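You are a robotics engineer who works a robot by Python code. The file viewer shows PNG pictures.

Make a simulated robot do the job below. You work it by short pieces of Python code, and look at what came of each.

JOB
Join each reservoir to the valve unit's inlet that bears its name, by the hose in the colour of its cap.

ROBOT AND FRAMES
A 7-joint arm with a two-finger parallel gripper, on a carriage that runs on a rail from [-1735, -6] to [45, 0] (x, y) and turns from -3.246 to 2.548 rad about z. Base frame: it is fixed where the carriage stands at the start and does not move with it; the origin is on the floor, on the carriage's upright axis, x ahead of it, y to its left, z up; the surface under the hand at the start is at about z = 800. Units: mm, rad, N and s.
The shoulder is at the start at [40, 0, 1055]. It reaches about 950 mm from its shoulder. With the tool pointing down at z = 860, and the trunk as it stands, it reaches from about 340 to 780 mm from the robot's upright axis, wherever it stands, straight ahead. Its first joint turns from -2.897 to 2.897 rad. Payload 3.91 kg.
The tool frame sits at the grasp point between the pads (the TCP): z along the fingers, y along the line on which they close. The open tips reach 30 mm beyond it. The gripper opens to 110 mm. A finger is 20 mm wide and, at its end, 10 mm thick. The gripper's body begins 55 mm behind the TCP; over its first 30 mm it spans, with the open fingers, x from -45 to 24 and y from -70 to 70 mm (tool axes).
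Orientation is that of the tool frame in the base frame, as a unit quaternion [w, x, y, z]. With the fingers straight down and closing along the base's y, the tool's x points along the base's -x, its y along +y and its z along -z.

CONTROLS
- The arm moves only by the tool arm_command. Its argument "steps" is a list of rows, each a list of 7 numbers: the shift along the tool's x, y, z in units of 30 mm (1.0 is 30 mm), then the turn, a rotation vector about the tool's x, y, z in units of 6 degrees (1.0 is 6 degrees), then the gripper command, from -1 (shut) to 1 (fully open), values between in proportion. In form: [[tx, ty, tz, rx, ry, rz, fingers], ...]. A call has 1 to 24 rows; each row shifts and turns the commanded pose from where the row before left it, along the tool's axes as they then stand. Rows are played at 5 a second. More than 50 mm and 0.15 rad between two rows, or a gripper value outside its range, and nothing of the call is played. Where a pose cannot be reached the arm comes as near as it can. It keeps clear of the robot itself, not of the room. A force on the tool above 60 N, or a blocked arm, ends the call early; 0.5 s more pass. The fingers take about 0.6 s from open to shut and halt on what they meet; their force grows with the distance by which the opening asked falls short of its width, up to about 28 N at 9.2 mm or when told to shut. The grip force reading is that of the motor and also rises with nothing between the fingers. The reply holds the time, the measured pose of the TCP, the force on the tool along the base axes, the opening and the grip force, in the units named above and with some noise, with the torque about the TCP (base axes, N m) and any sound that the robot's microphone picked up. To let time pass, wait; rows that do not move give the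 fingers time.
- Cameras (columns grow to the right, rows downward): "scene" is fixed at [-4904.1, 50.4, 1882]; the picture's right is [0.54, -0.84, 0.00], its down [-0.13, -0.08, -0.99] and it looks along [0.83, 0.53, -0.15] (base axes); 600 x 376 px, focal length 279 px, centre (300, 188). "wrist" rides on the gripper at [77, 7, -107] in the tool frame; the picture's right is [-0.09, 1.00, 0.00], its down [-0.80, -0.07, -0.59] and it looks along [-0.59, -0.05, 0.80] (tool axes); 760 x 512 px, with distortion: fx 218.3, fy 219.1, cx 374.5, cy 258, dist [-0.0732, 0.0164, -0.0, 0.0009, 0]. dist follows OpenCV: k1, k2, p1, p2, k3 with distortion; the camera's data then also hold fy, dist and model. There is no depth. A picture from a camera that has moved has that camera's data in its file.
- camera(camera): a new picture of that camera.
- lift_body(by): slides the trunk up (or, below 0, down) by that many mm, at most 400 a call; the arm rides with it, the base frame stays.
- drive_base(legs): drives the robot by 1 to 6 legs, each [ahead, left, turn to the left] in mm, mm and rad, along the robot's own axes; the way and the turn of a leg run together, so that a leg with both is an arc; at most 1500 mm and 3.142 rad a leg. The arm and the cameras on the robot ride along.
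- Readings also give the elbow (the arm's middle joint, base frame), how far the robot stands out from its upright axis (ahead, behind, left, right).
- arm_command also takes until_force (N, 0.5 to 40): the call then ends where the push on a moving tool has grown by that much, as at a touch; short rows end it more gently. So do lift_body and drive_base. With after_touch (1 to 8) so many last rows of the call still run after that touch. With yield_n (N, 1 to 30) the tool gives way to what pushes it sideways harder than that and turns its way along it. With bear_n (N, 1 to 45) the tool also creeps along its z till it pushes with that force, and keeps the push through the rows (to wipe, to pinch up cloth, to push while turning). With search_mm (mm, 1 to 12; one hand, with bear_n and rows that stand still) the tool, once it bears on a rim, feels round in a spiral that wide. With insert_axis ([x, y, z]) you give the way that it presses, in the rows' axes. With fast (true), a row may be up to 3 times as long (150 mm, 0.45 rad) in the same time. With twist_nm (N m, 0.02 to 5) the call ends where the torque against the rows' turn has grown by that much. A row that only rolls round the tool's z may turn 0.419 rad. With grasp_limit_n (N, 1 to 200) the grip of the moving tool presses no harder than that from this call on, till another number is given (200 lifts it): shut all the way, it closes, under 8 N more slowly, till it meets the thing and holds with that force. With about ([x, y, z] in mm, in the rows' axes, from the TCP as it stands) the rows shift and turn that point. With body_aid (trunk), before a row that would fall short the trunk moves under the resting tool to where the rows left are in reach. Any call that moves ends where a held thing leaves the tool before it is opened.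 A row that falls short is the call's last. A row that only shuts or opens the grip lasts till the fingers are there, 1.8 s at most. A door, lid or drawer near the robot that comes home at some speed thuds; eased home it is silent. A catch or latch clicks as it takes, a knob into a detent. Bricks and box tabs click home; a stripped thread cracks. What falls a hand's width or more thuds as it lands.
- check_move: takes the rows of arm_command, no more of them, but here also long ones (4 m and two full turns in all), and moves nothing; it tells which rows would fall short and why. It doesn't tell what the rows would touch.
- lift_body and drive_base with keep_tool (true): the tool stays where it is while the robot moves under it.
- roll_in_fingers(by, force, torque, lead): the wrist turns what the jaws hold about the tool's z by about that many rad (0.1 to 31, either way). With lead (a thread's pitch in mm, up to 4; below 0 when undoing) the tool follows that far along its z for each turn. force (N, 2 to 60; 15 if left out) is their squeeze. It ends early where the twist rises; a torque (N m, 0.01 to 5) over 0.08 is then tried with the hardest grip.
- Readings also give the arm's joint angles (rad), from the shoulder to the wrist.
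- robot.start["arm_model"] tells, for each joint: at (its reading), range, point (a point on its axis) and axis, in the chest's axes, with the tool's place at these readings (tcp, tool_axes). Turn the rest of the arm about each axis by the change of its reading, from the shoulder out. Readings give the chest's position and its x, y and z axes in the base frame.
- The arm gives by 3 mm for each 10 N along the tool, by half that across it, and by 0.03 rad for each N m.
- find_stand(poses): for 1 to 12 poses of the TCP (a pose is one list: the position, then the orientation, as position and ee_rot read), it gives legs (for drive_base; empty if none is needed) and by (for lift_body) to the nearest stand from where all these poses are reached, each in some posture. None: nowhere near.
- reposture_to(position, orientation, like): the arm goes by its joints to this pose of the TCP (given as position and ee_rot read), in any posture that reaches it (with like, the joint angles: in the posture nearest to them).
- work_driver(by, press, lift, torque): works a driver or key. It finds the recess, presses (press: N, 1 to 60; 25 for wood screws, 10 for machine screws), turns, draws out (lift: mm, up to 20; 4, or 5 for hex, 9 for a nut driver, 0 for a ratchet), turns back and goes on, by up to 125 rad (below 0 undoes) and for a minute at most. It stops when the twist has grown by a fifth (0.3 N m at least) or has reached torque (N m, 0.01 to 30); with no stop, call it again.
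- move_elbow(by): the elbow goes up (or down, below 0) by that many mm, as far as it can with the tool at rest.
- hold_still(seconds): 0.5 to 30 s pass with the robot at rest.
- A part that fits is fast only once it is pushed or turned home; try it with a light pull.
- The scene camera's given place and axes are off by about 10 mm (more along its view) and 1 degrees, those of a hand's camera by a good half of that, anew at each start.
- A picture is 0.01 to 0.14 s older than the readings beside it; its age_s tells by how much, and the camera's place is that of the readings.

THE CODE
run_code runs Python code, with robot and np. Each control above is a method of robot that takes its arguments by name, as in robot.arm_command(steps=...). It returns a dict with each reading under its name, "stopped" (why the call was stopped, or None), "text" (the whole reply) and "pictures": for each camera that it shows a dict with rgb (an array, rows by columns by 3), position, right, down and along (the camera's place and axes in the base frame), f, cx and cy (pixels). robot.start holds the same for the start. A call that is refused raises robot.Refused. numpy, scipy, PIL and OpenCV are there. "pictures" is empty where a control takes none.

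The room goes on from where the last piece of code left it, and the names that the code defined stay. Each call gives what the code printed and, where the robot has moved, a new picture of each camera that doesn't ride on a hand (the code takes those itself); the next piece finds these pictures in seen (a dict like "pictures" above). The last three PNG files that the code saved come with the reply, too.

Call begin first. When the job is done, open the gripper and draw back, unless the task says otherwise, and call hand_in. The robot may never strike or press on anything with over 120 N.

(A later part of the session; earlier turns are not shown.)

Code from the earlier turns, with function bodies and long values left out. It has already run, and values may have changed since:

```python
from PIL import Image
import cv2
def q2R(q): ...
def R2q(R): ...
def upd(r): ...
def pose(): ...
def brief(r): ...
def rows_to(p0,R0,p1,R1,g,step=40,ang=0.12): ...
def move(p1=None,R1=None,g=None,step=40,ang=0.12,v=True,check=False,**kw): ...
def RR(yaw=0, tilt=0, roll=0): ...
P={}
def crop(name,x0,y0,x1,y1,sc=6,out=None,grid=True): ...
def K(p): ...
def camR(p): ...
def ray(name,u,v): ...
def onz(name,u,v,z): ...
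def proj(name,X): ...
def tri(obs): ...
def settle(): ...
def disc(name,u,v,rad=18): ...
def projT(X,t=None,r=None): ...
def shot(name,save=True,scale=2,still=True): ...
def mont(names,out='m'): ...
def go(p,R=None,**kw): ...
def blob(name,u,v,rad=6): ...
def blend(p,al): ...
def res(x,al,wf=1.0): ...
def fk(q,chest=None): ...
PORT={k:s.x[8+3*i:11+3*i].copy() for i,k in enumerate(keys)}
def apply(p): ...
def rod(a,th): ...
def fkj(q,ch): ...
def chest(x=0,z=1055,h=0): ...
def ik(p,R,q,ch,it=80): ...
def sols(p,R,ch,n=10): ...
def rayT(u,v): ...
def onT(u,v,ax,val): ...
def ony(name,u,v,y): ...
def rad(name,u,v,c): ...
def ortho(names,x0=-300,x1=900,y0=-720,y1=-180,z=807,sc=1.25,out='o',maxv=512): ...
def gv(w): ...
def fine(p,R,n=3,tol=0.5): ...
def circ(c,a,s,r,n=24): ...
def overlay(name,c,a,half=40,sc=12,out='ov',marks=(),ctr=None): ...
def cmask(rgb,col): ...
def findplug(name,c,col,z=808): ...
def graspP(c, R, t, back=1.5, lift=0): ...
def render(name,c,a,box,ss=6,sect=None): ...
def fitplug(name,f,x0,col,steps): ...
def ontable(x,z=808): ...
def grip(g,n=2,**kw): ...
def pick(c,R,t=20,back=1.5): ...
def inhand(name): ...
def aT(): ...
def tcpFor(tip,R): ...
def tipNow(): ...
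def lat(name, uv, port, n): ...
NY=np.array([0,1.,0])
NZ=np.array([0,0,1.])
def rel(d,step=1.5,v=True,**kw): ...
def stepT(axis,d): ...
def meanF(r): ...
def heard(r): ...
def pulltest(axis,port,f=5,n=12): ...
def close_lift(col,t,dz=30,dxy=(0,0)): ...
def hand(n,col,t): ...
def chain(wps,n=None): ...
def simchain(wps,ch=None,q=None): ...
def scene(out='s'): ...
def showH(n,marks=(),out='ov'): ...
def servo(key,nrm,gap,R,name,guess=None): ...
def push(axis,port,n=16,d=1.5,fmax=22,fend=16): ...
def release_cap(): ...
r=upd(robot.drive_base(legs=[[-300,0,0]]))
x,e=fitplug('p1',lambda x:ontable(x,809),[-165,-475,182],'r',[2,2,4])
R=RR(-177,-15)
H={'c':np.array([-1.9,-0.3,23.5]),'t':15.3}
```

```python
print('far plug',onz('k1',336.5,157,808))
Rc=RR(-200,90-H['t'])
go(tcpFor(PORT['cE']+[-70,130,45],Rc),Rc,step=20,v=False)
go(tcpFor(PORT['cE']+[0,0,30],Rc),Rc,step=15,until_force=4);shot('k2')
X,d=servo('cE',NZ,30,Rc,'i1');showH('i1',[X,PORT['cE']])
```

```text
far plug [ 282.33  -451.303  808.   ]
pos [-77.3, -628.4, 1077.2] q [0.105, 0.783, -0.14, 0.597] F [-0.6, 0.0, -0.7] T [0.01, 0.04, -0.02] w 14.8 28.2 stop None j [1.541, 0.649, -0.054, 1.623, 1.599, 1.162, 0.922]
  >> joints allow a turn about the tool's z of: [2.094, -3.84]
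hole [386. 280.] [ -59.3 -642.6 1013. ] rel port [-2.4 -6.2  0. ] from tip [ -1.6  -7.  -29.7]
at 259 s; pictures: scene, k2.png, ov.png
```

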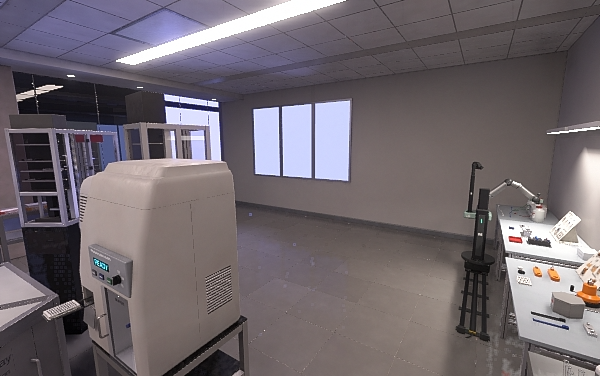

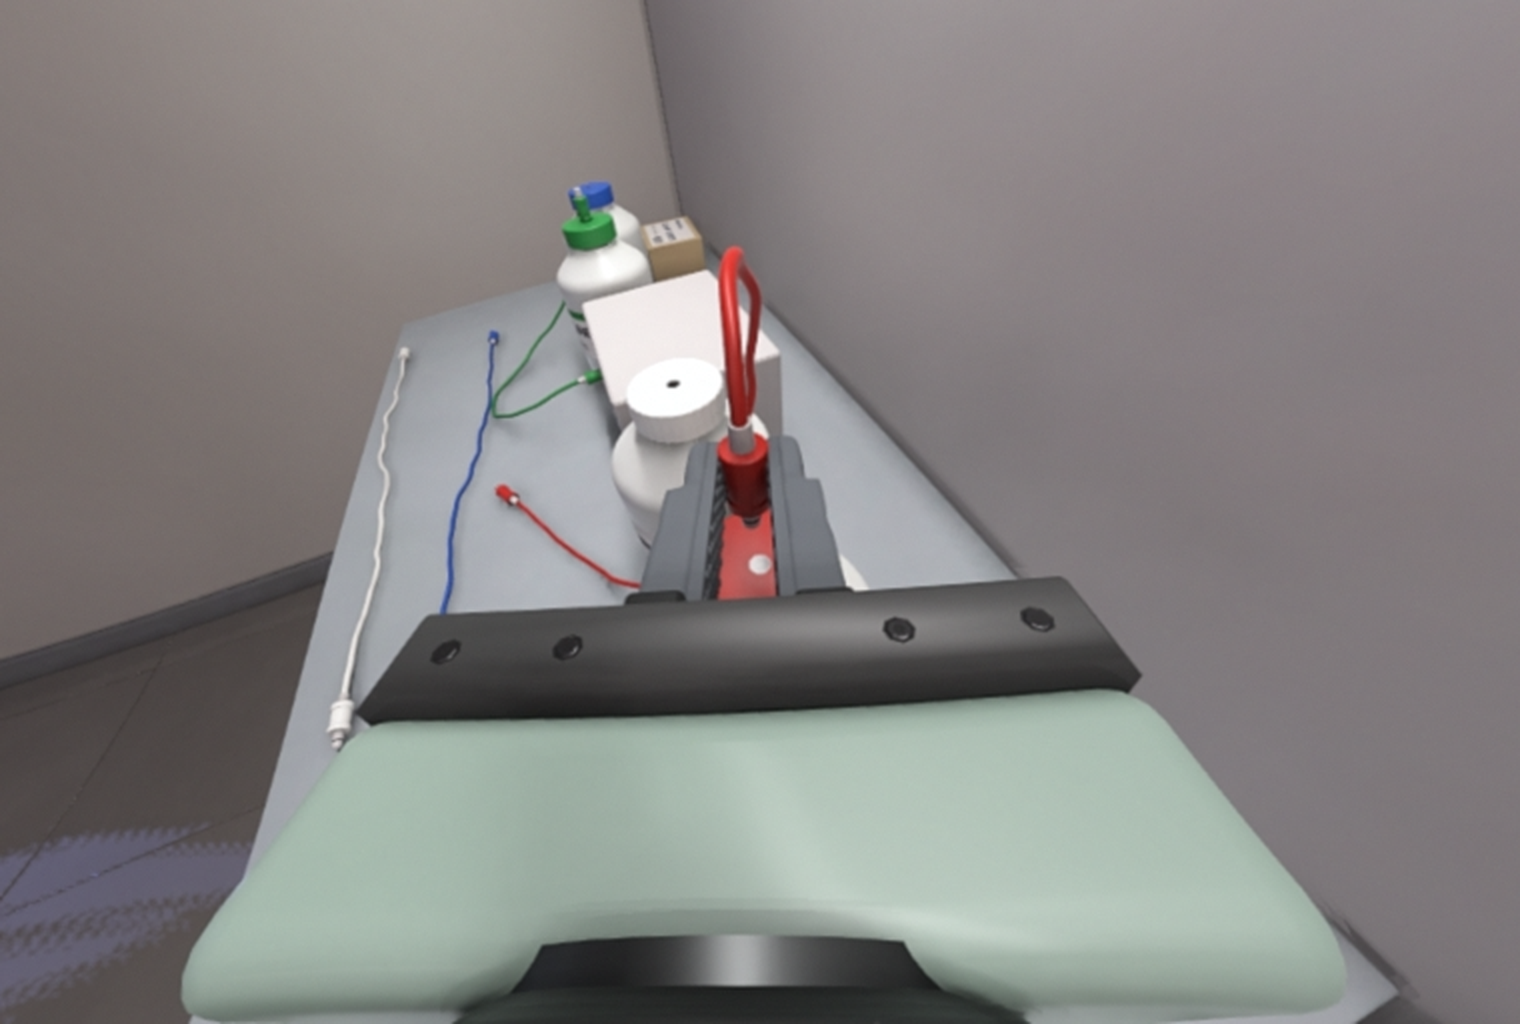

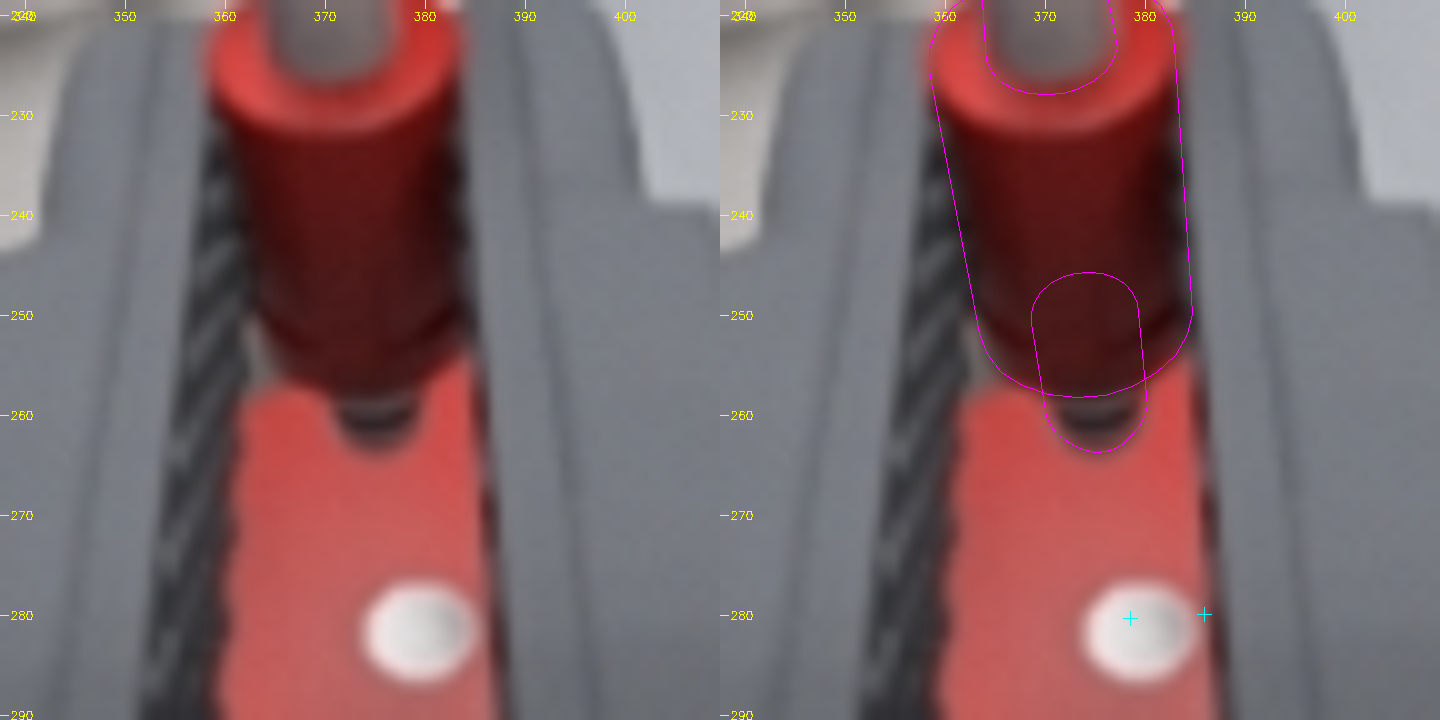

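```python
def holecol(name,u,v,col,rad=8):
    x0,y0=int(round(u))-rad,int(round(v))-rad
    m=cmask(P[name]['rgb'][y0:y0+2*rad+1,x0:x0+2*rad+1],col);m=cv2.resize(m,None,fx=4,fy=4,interpolation=cv2.INTER_CUBIC)
    th=0.5*np.percentile(m,70);b=(m<th).astype(np.uint8)
    b=cv2.morphologyEx(b,cv2.MORPH_OPEN,cv2.getStructuringElement(cv2.MORPH_ELLIPSE,(21,21)))
    n,lab,st,ce=cv2.connectedComponentsWithStats(b)
    i=1+np.argmin(np.linalg.norm(ce[1:]-(rad*4+1.5),axis=1))
    return (ce[i,0]+.5)/4-.5+x0,(ce[i,1]+.5)/4-.5+y0
def servo(key,nrm,name,guess=None,col=None,uv=None):
    X=PORT[key] if guess is None else guess
    if uv is None:
        shot(name,False);uv=proj(name,X)[0]
        if col: uv=holecol(name,*uv,col)
        else: uv=blob(name,*blob(name,*uv,6),6)
    X,d=lat(name,uv,PORT[key],nrm);print('hole',np.round(uv,1),X.round(1),'rel port',(X-PORT[key]).round(1),'from tip',d.round(1))
    return X,d
X,d=servo('cE',NZ,'i1',uv=(379.4,281.6))
tgt=pose()[0]+d+[0,0,17];move(tgt,Rc,step=4,until_force=4,v=False);print(fine(tgt,Rc,n=1))
X,d=servo('cE',NZ,'i2',X,'r')
showH('i2',[X])
```

```text
hole [379.4 281.6] [ -58.3 -636.6 1013. ] rel port [-1.5 -0.1  0. ] from tip [ -0.7  -1.  -29.7]
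[ 0.1 -0.8 -1.6]
hole [376.9 272.7] [ -58.8 -636.1 1013. ] rel port [-1.9  0.3  0. ] from tip [ -0.7   0.3 -14.8]
at 262 s; pictures: scene, ov.png
```

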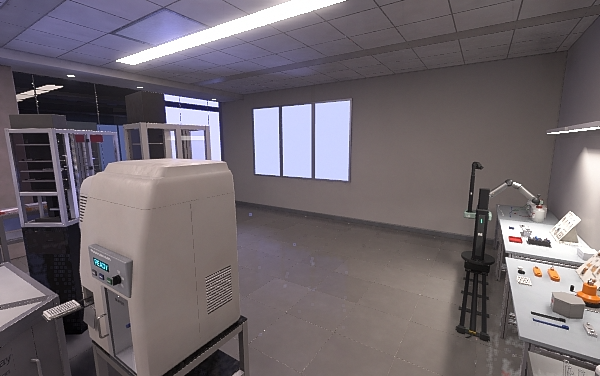

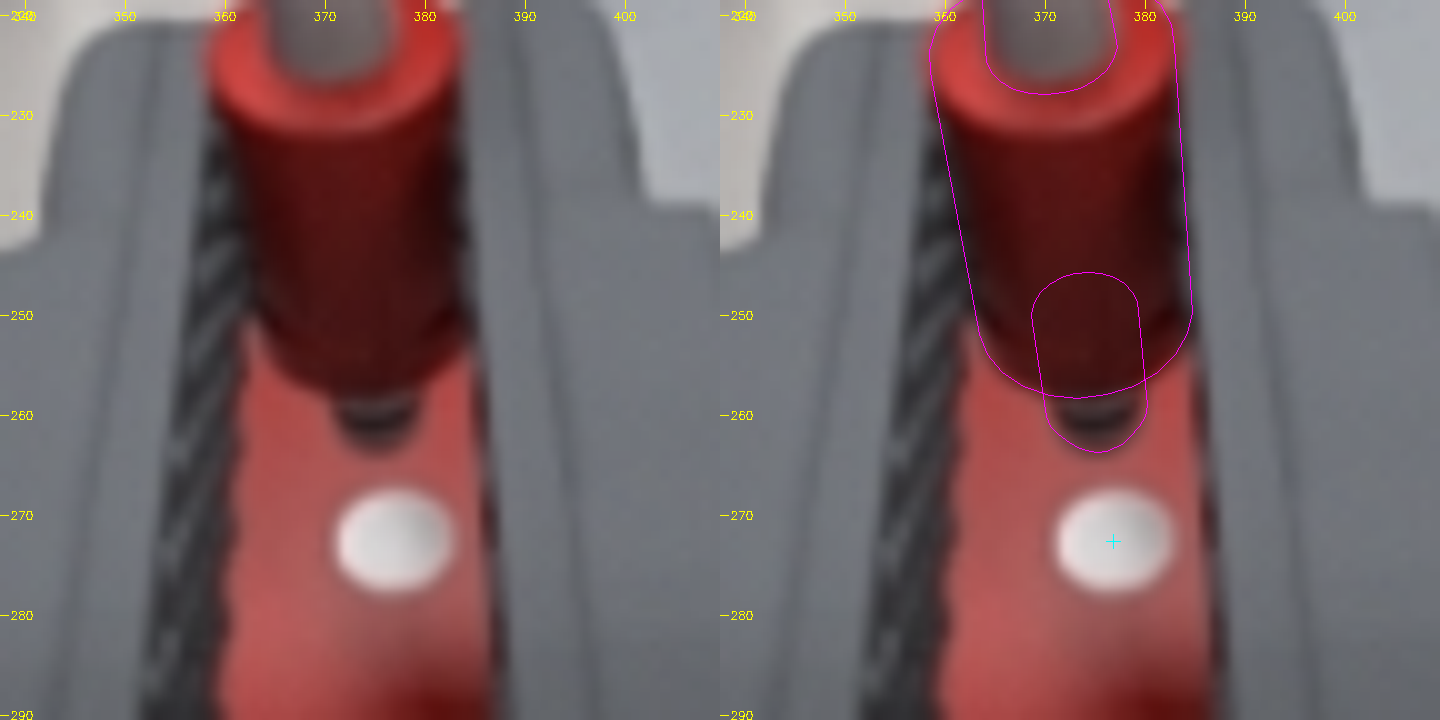

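```python
def enter(X,axis):
    axis=np.array(axis,float)
    d=X-tipNow();rel(d-axis*6,step=2,until_force=4,v=False);settle()
    d=X-tipNow();dl=d-(d@axis)*axis;print('lateral',dl.round(1))
    if np.linalg.norm(dl)>0.7: rel(dl*.7+axis*2,until_force=4,v=False);settle();print('tip',(tipNow()-X).round(1))
    r=rel(axis*20,until_force=4,v=False);settle()
    dep=(tipNow()-X)@axis;print('stopped',bool(r['stopped']),'tip',(tipNow()-X).round(1),heard(r));return dep
dep=enter(X,[0,0,-1])
if dep>5:
    if push([0,0,-1],X): pulltest([0,0,-1],X,f=3.5)
shot('i3',False);showH('i3',[X])
```

```text
lateral [ 0.5 -0.8  0. ]
tip [-0.3  0.4  5.8]
stopped True tip [ 0.1 -0.4 -2.9] ["stopped in row 8: the force on the tool changed by as much as was asked; the commanded pose now lies on the row's line, as far along as the tool got"]
at 268 s; pictures: scene, ov.png
```

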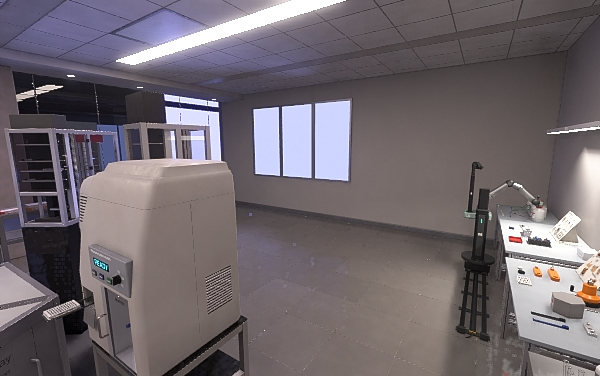

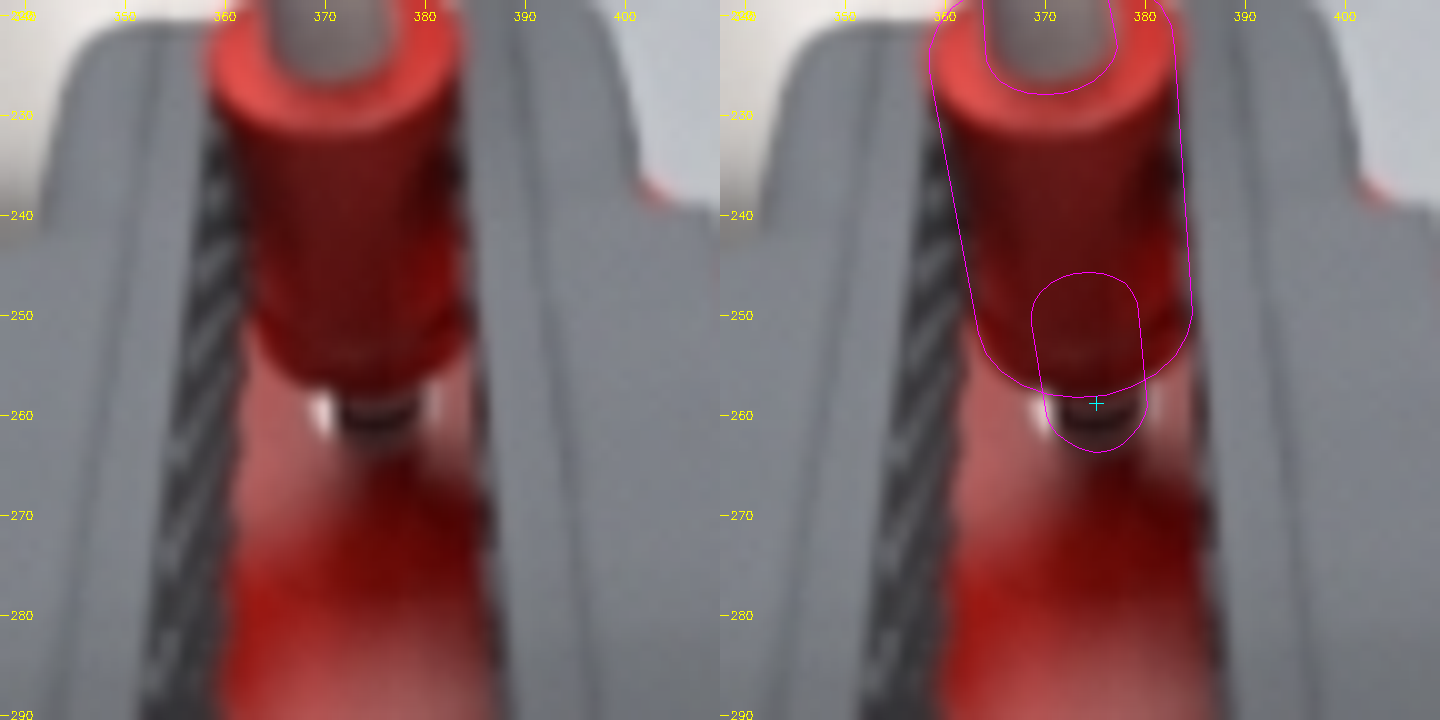

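```python
push([0,0,-1],X,n=5,d=1.0,fmax=7)
```

```text
0 [ 0.1 -0.6 -2.9] [0.  0.1 2.6] 14.8 []
1 [ 0.2 -0.5 -2.8] [-0.6 -0.3  4.2] 14.8 []
2 [ 0.3 -0.5 -2.8] [-0.6 -0.2  6.6] 14.8 []
3 [ 0.3 -0.6 -2.9] [-0.9  1.   8.6] 14.8 []
at 272 s; pictures: scene
```

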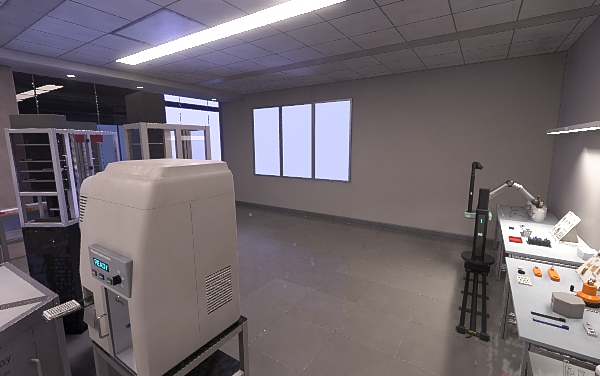

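```python
for k in ('cE','cW','cB'): PORT[k][2]-=2.7
X,d=servo('cE',NZ,'i2',uv=(376.9,272.7))
stepT([0,0,1],9)
dep=enter(X,[0,0,-1])
if dep>2.5:
    if push([0,0,-1],X): pulltest([0,0,-1],X,f=3.5)
shot('i3',False);showH('i3',[X])
```

```text
hole [376.9 272.7] [ -57.  -636.6 1010.3] rel port [-0.2 -0.2  0. ] from tip [  1.1  -0.2 -17.5]
lateral [ 0.6 -0.4  0. ]
tip [-0.5 -0.1  4.5]
stopped True tip [ 1.8 -0.8 -4.7] ["stopped in row 8: the force on the tool changed by as much as was asked; the commanded pose now lies on the row's line, as far along as the tool got"]
0 [ 1.7 -0.9 -4.7] [ 1.2  2.4 -1. ] 14.8 []
1 [ 1.4  1.  -5.8] [0.8 1.  2.7] 14.8 []
2 [ 0.6 -1.  -7.8] [0.8 0.8 2.9] 14.8 []
3 [ 1.6 -0.6 -6.6] [0.4 0.8 4.9] 14.8 []
4 [ 0.1  0.1 -9.2] [1.1 1.1 6.7] 14.8 []
5 [ 0.1  0.2 -9.4] [0.3 1.  7.3] 14.8 []
6 [ 1.2 -0.6 -8.1] [ 0.   1.2 10. ] 14.8 []
7 [ 1.2 -0.5 -8.3] [ 0.3  1.  10.8] 14.8 []
8 [  0.9  -0.3 -14.2] [-0.1  1.3  9.1] 14.8 ['heard: snap']
9 [  1.6   0.3 -13.3] [0.2 1.2 9.2] 14.8 []
10 [  1.7   0.2 -13.4] [-0.3  1.4 12.8] 14.8 []
11 [  1.8   0.2 -13.4] [-0.2  1.1 14.3] 14.8 []
12 [  1.8   0.3 -13.4] [-0.2  1.  18.3] 14.8 []
 pull [  1.8   0.3 -13.4] [-0.4  0.8 15.9] []
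 pull [  1.6   0.3 -13.4] [-0.   0.7 11.7] []
 pull [  1.6   0.3 -13.4] [0.2 1.1 8.3] []
 pull [  1.6   0.3 -13.4] [0.2 0.6 6.3] []
 pull [  1.6   0.3 -13.4] [0.  1.2 3.3] []
 pull [  1.6   0.4 -13.3] [1.1 0.3 1.9] []
 pull [  1.5   0.3 -13.3] [ 0.3 -0.1  0.3] []
 pull [  1.5   0.4 -13.1] [ 0.4  0.5 -5.4] []
held [  1.6   0.3 -13.2] [-0.3  0.8  0.8]
at 299 s; pictures: scene, ov.png
```

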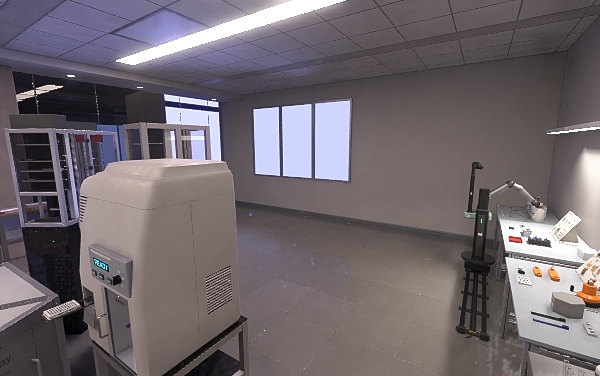

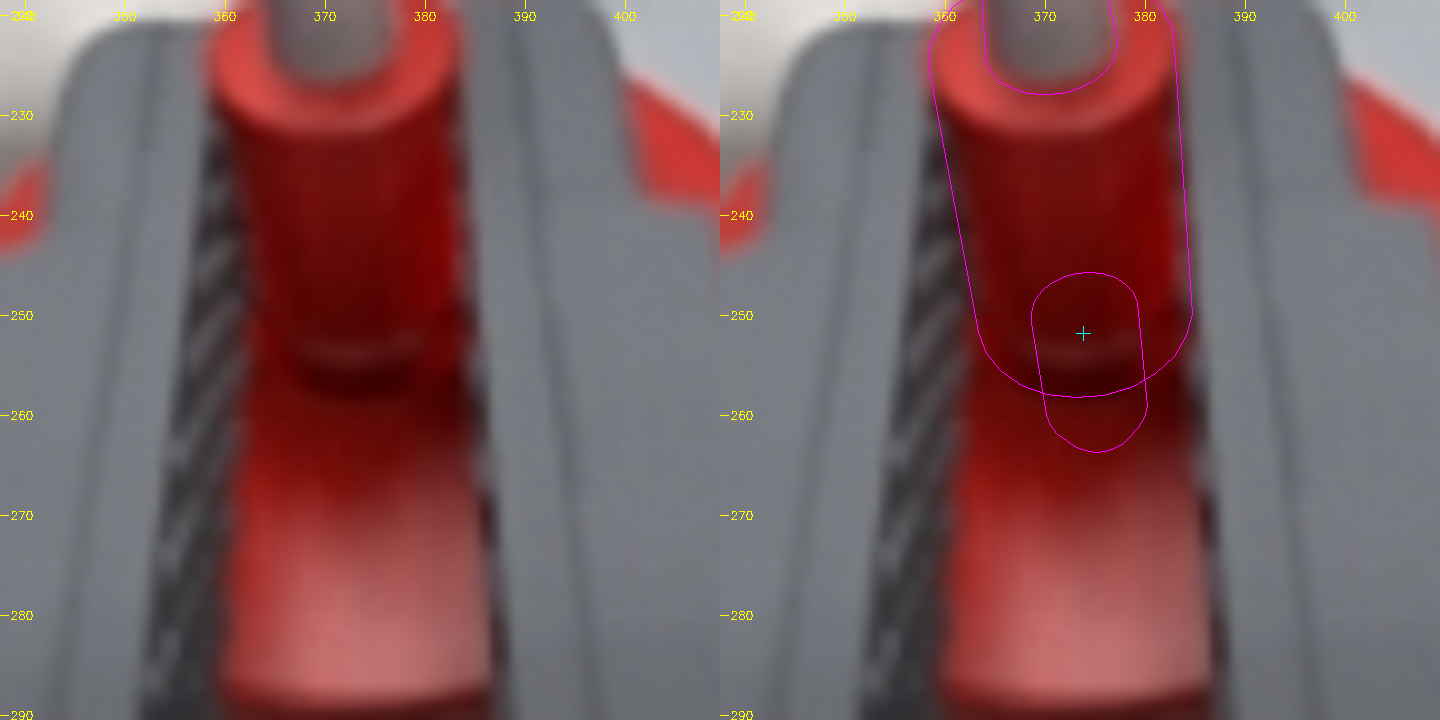

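```python
release_cap();shot('k1',False)
go([-150,-470,1180],RR(-180,20),v=False)
go([-130,-430,1180],RR(-90,0),g=1,v=False)
r=upd(robot.drive_base(legs=[[300,0,0]]));brief(r);print(r['robot x, y, heading'])
go([180,-420,1150],RR(-90,0));shot('j2')
ortho(['j2']);Image.fromarray(P['k1']['rgb']).save('k1.png')
```

```text
pos [-148.0, -603.4, 1092.0] q [0.106, 0.782, -0.139, 0.598] F [0.8, -0.4, -0.1] T [-0.02, -0.03, -0.01] w 29.6 0.1 stop None j [1.639, 0.592, -0.101, 1.691, 1.536, 1.286, 0.901]
  >> joints allow a turn about the tool's z of: [2.094, -3.84]
pos [170.7, -427.6, 1179.7] q [-0.001, 0.707, 0.707, 0.0] F [-0.6, -0.4, 0.6] T [0.03, -0.01, 0.03] w 110.0 0.1 stop None j [1.159, 0.134, -0.134, 1.66, 0.019, 1.351, 0.276]
[1.0, 1.7, -0.001]
pos [178.3, -420.0, 1149.5] q [-0.001, 0.707, 0.707, 0.0] F [-0.6, 0.6, 0.0] T [0.05, 0.02, -0.02] w 110.0 0.0 stop None j [1.14, 0.134, -0.129, 1.745, 0.017, 1.265, 0.3]
  >> joints allow a turn about the tool's z of: [2.793, -3.316]
at 314 s; pictures: scene, j2.png, o.png, k1.png
```

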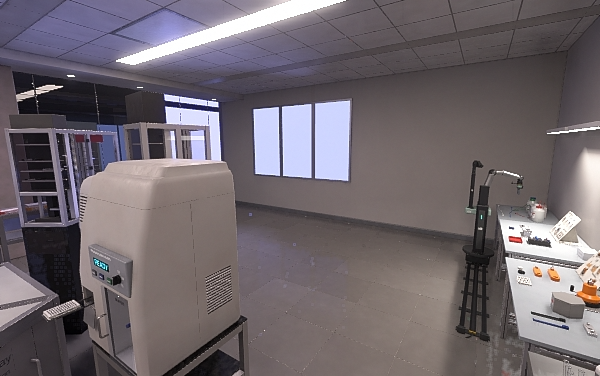

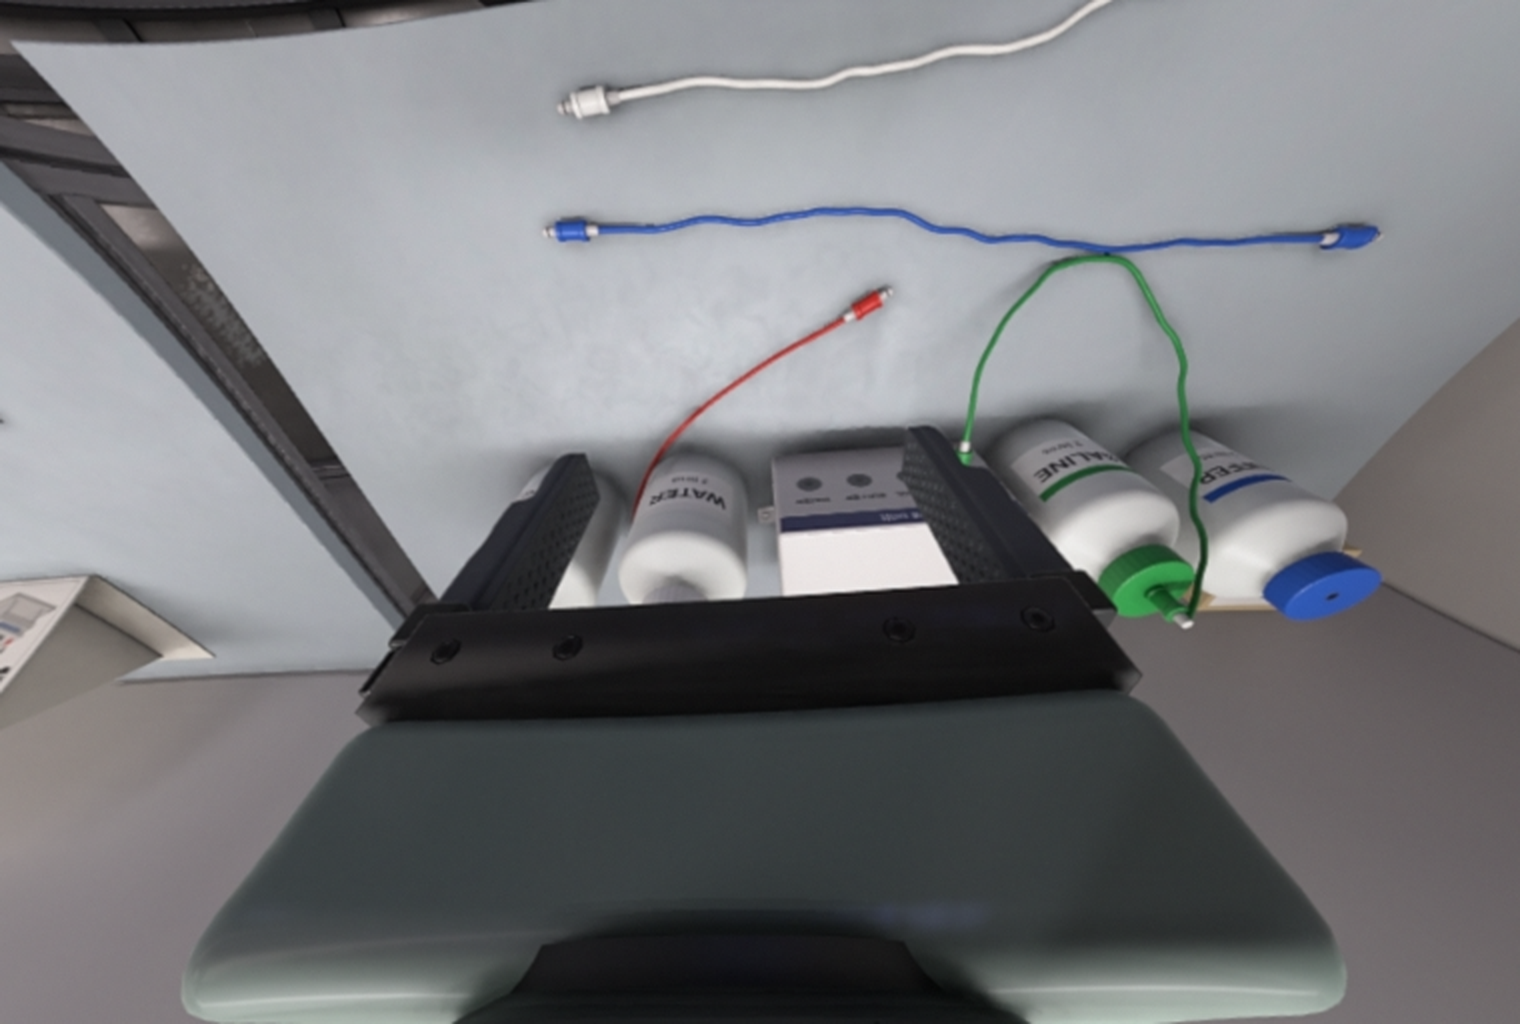

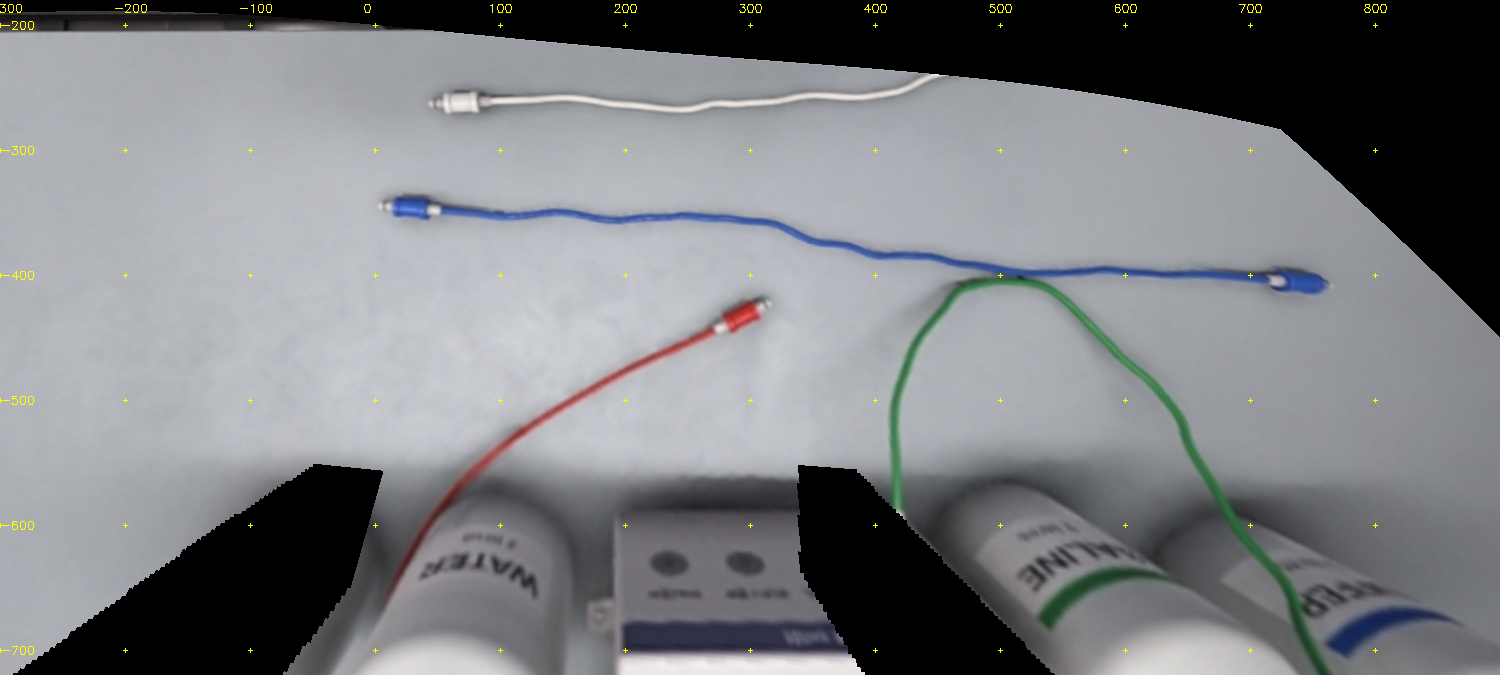

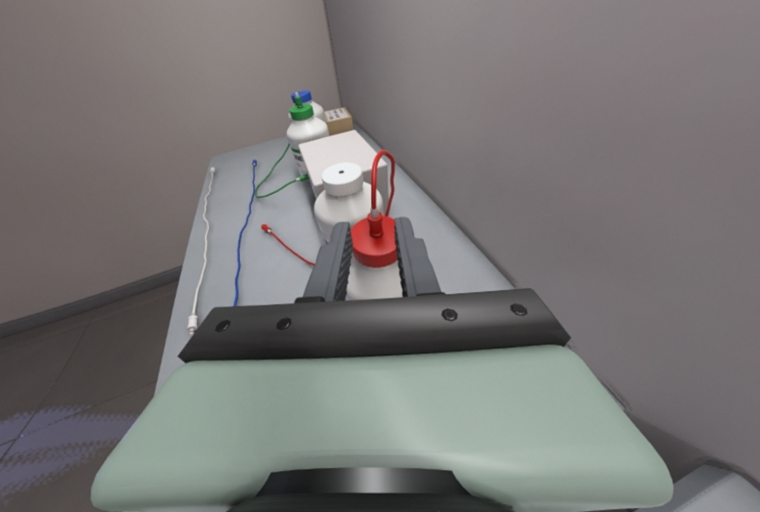

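```python
x,e=fitplug('j2',ontable,[293,-432,25],'r',[2,2,4]);print(x,e)
R=RR(x[2],-20)
go(graspP([x[0],x[1],808],R,20,lift=200),RR(-20,-10),g=gv(36),v=False)
go(graspP([x[0],x[1],808],R,20,lift=120),R,v=False)
go(graspP([x[0],x[1],808],R,20,lift=45),R,until_force=5)
shot('p1',False)
x,e=fitplug('p1',lambda x:ontable(x,809),x,'r',[2,2,4]);print(x,e)
if e<0.16:
    R=RR(x[2],-20)
    if pick([x[0],x[1],808],R,20): xh=close_lift('r',20)
```

```text
[ 292.052 -432.713   27.159] 0.019984690735261747
pos [284.2, -437.3, 877.7] q [0.167, -0.233, 0.957, 0.04] F [-0.3, 0.7, 0.3] T [-0.02, 0.01, 0.03] w 35.6 0.1 stop None j [1.468, 0.672, 0.337, 1.861, 0.218, 0.686, -1.847]
  >> joints allow a turn about the tool's z of: [5.585, -2.269]
[ 292.521 -432.035   26.962] 0.11056700609404098
err [ 0.1 -0.8  1.5]
pos [285.7, -437.6, 830.9] q [0.168, -0.228, 0.958, 0.041] F [0.0, -0.2, -0.3] T [-0.02, 0.01, -0.01] w 35.6 0.0 stop stopped in row 9: the force on the tool changed by as much as was asked; the commanded pose now lies on the row's line, as far along as the tool got j [1.461, 0.764, 0.328, 1.861, 0.213, 0.595, -1.862]
  >> joints allow a turn about the tool's z of: [5.585, -2.094]
  >> stopped in row 9: the force on the tool changed by as much as was asked; the commanded pose now lies on the row's line, as far along as the tool got
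vs planned [ 2.3 -0.9 -1.2]
grip 15.1 28.3 [0.4, 0.0, -0.3]
in hand [-2.394 25.619 20.75  -0.356] 0.128 w 15.1
at 332 s; pictures: scene, ov.png
```

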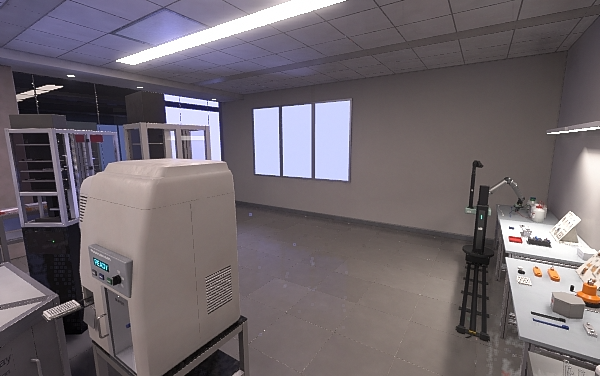

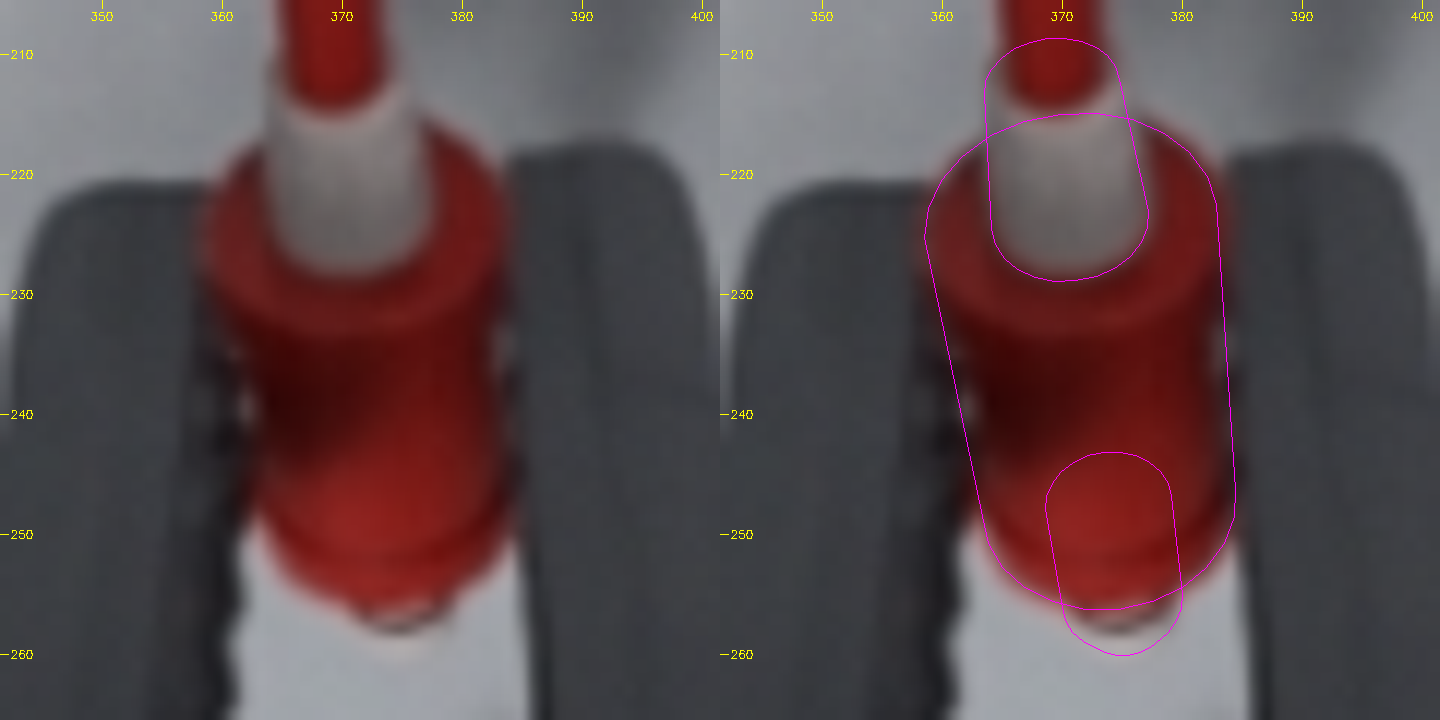

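```python
H={'c':np.array([-2.4,-0.4,25.4]),'t':20.2}
go([320,-420,890],RR(-10,-20),step=10,ang=.06,until_force=3,v=False)
go([333,-470,895],RR(-90,-20),step=10,ang=.08,until_force=3)
R=RR(-90,-H['t'])
go(tcpFor(PORT['E']+[0,26,0],R),R,step=10,until_force=4)
shot('i1');X,d=servo('E',NY,'i1');showH('i1',[X])
```

```text
pos [334.7, -470.9, 894.1] q [0.126, 0.696, 0.697, -0.122] F [0.4, -0.2, -1.2] T [-0.02, 0.04, 0.01] w 15.1 28.3 stop None j [0.403, 0.721, -0.703, 1.888, 0.583, 0.429, 0.157]
  >> joints allow a turn about the tool's z of: [3.316, -4.538]
pos [331.7, -525.0, 894.3] q [0.121, 0.697, 0.696, -0.122] F [0.8, 0.0, -0.4] T [-0.03, -0.02, 0.01] w 15.1 27.9 stop None j [0.52, 0.799, -0.681, 1.719, 0.579, 0.515, 0.134]
  >> joints allow a turn about the tool's z of: [3.316, -4.363]
hole [380.2 274.2] [ 332.5 -589.6  870.5] rel port [-0.5  0.   0.1] from tip [  2.4 -27.2  -0.3]
at 343 s; pictures: scene, i1.png, ov.png
```

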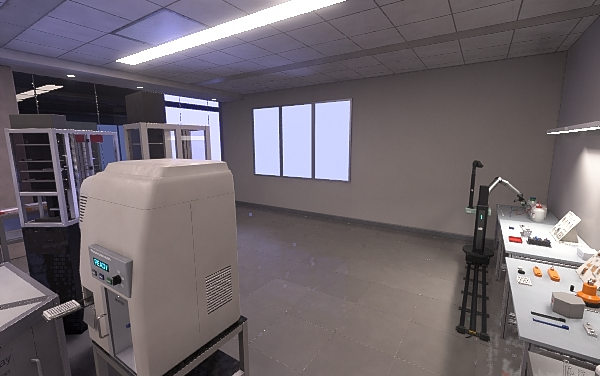

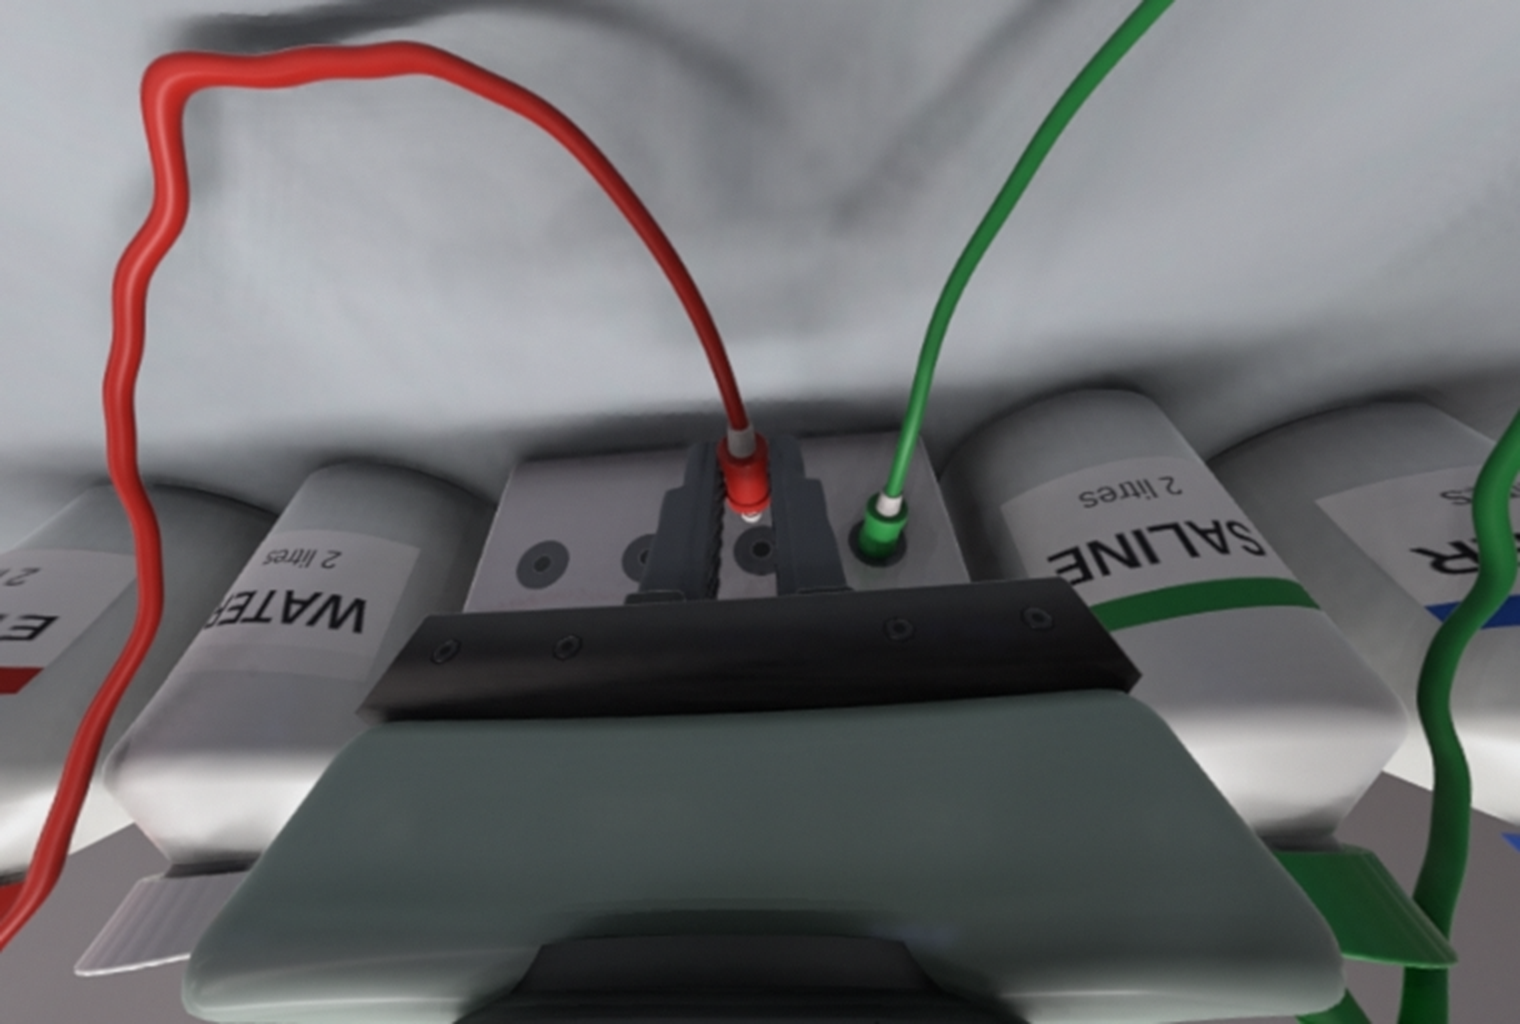

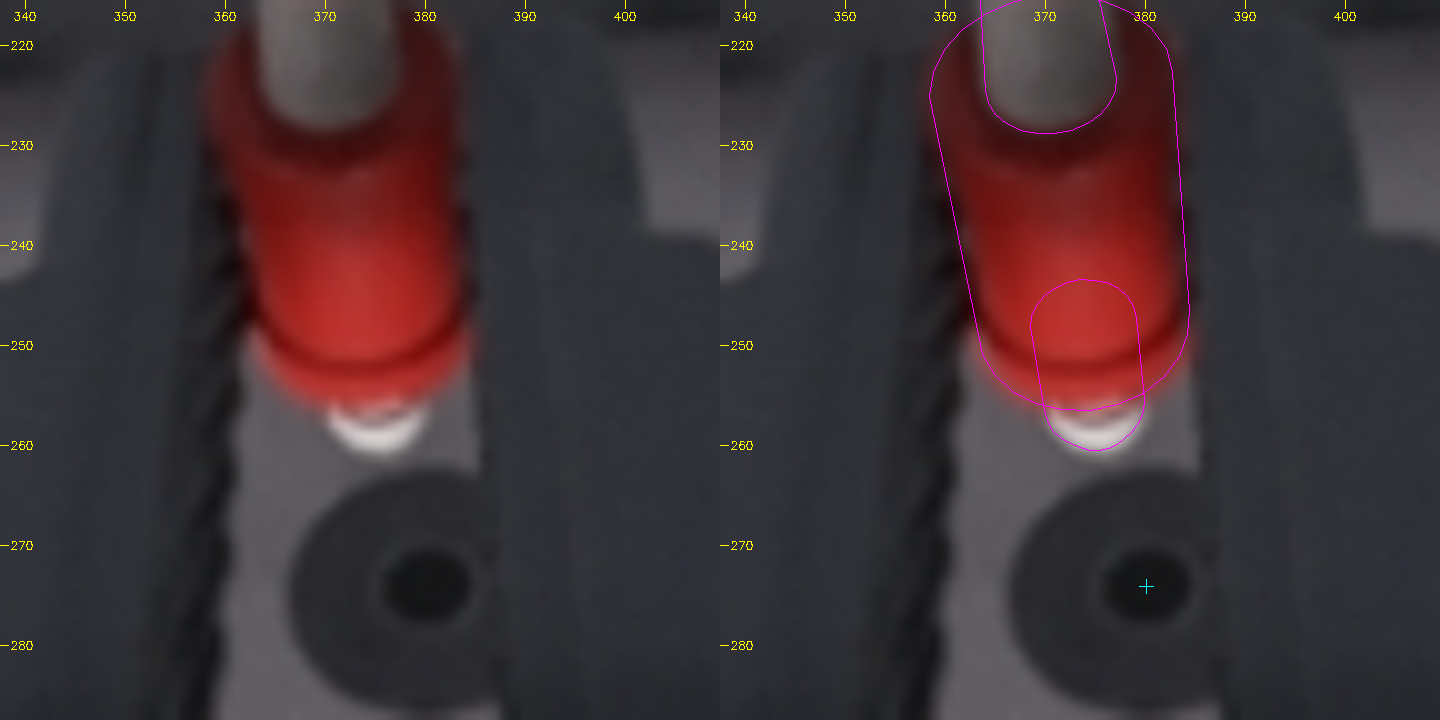

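```python
for k in 'WBE': PORT[k][1]=-590.8;PORT[k][2]=869.6
def insert(key,nrm,R,X,d,col=None,f=4):
    nrm=np.array(nrm,float)
    tgt=pose()[0]+d+nrm*17;move(tgt,R,step=4,until_force=4,v=False);print(fine(tgt,R,n=1))
    X,d=servo(key,nrm,'i2',X,col);showH('i2',[X],out='ov2')
    if np.linalg.norm(d-(d@nrm)*nrm)>3.5: print('off');return X,False
    dep=enter(X,-nrm);ok=False
    if dep>3 and push(-nrm,X): ok=pulltest(-nrm,X,f=f)
    shot('i3',False);showH('i3',[X]);return X,ok
X,d=servo('E',NY,'i1',uv=(380.2,274.2))
X,ok=insert('E',NY,R,X,d)
```

```text
hole [380.2 274.2] [ 332.4 -590.8  869.8] rel port [-0.6  0.   0.2] from tip [  2.3 -28.4  -1. ]
[-0.5 -1.6 -0.9]
hole [376.5 268.4] [ 332.9 -590.8  870. ] rel port [-0.1  0.   0.4] from tip [ -0.2 -15.3   0.6]
lateral [-0.3  0.   1.2]
tip [ 0.9  4.3 -0.9]
stopped True tip [-0.1 -4.1 -0.8] ["stopped in row 9: the force on the tool changed by as much as was asked; the commanded pose now lies on the row's line, as far along as the tool got"]
0 [-0.  -4.2 -0.7] [-1.2  2.5  0.2] 15.1 []
1 [ 1.1 -5.2 -0.1] [-1.4  2.8  0.8] 15.1 []
2 [-0.1 -5.5  0.1] [-1.2  3.   0.6] 15.1 []
3 [ 0.5 -7.8 -0.3] [-1.   4.2  0.7] 15.1 []
4 [ 0.3 -7.9  1.4] [-1.6  7.   1.1] 15.1 []
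5 [ 1.2 -9.3  1.3] [-1.1  9.1  1.6] 15.1 []
6 [ 1.1 -9.6  1.2] [-0.8 10.1 -0.4] 15.1 []
7 [ -0.2 -11.4  -0.3] [-0.6  8.9 -0.5] 15.1 []
8 [ -0.1 -12.3  -1. ] [-1.6  8.9  0.2] 15.1 ['heard: snap']
9 [ -0.1 -12.5  -1.1] [-0.3 10.8  0.3] 15.1 []
10 [ -0.  -12.6  -1. ] [-0.6 13.9  0.7] 15.1 []
11 [ -0.1 -12.6  -1.1] [-2.  19.5  1.5] 15.1 []
 pull [ -0.1 -12.5  -1.1] [-1.3 16.3  0.9] []
 pull [ -0.1 -12.5  -1. ] [-0.4 10.3 -0.1] []
 pull [ -0.2 -12.7  -0.9] [ 0.6  8.2 -0.2] []
 pull [ -0.2 -12.6  -1. ] [ 0.2  5.2 -0.5] []
 pull [ -0.1 -12.5  -0.9] [ 0.4  2.6 -1.4] []
 pull [ -0.  -12.5  -0.9] [ 2.  -2.1 -2.9] []
 pull [ -0.1 -12.5  -1. ] [ 3.  -4.2 -3.6] []
held [ -0.1 -12.5  -0.9] [ 1.9  1.2 -2.8]
at 371 s; pictures: scene, ov2.png, ov.png
```

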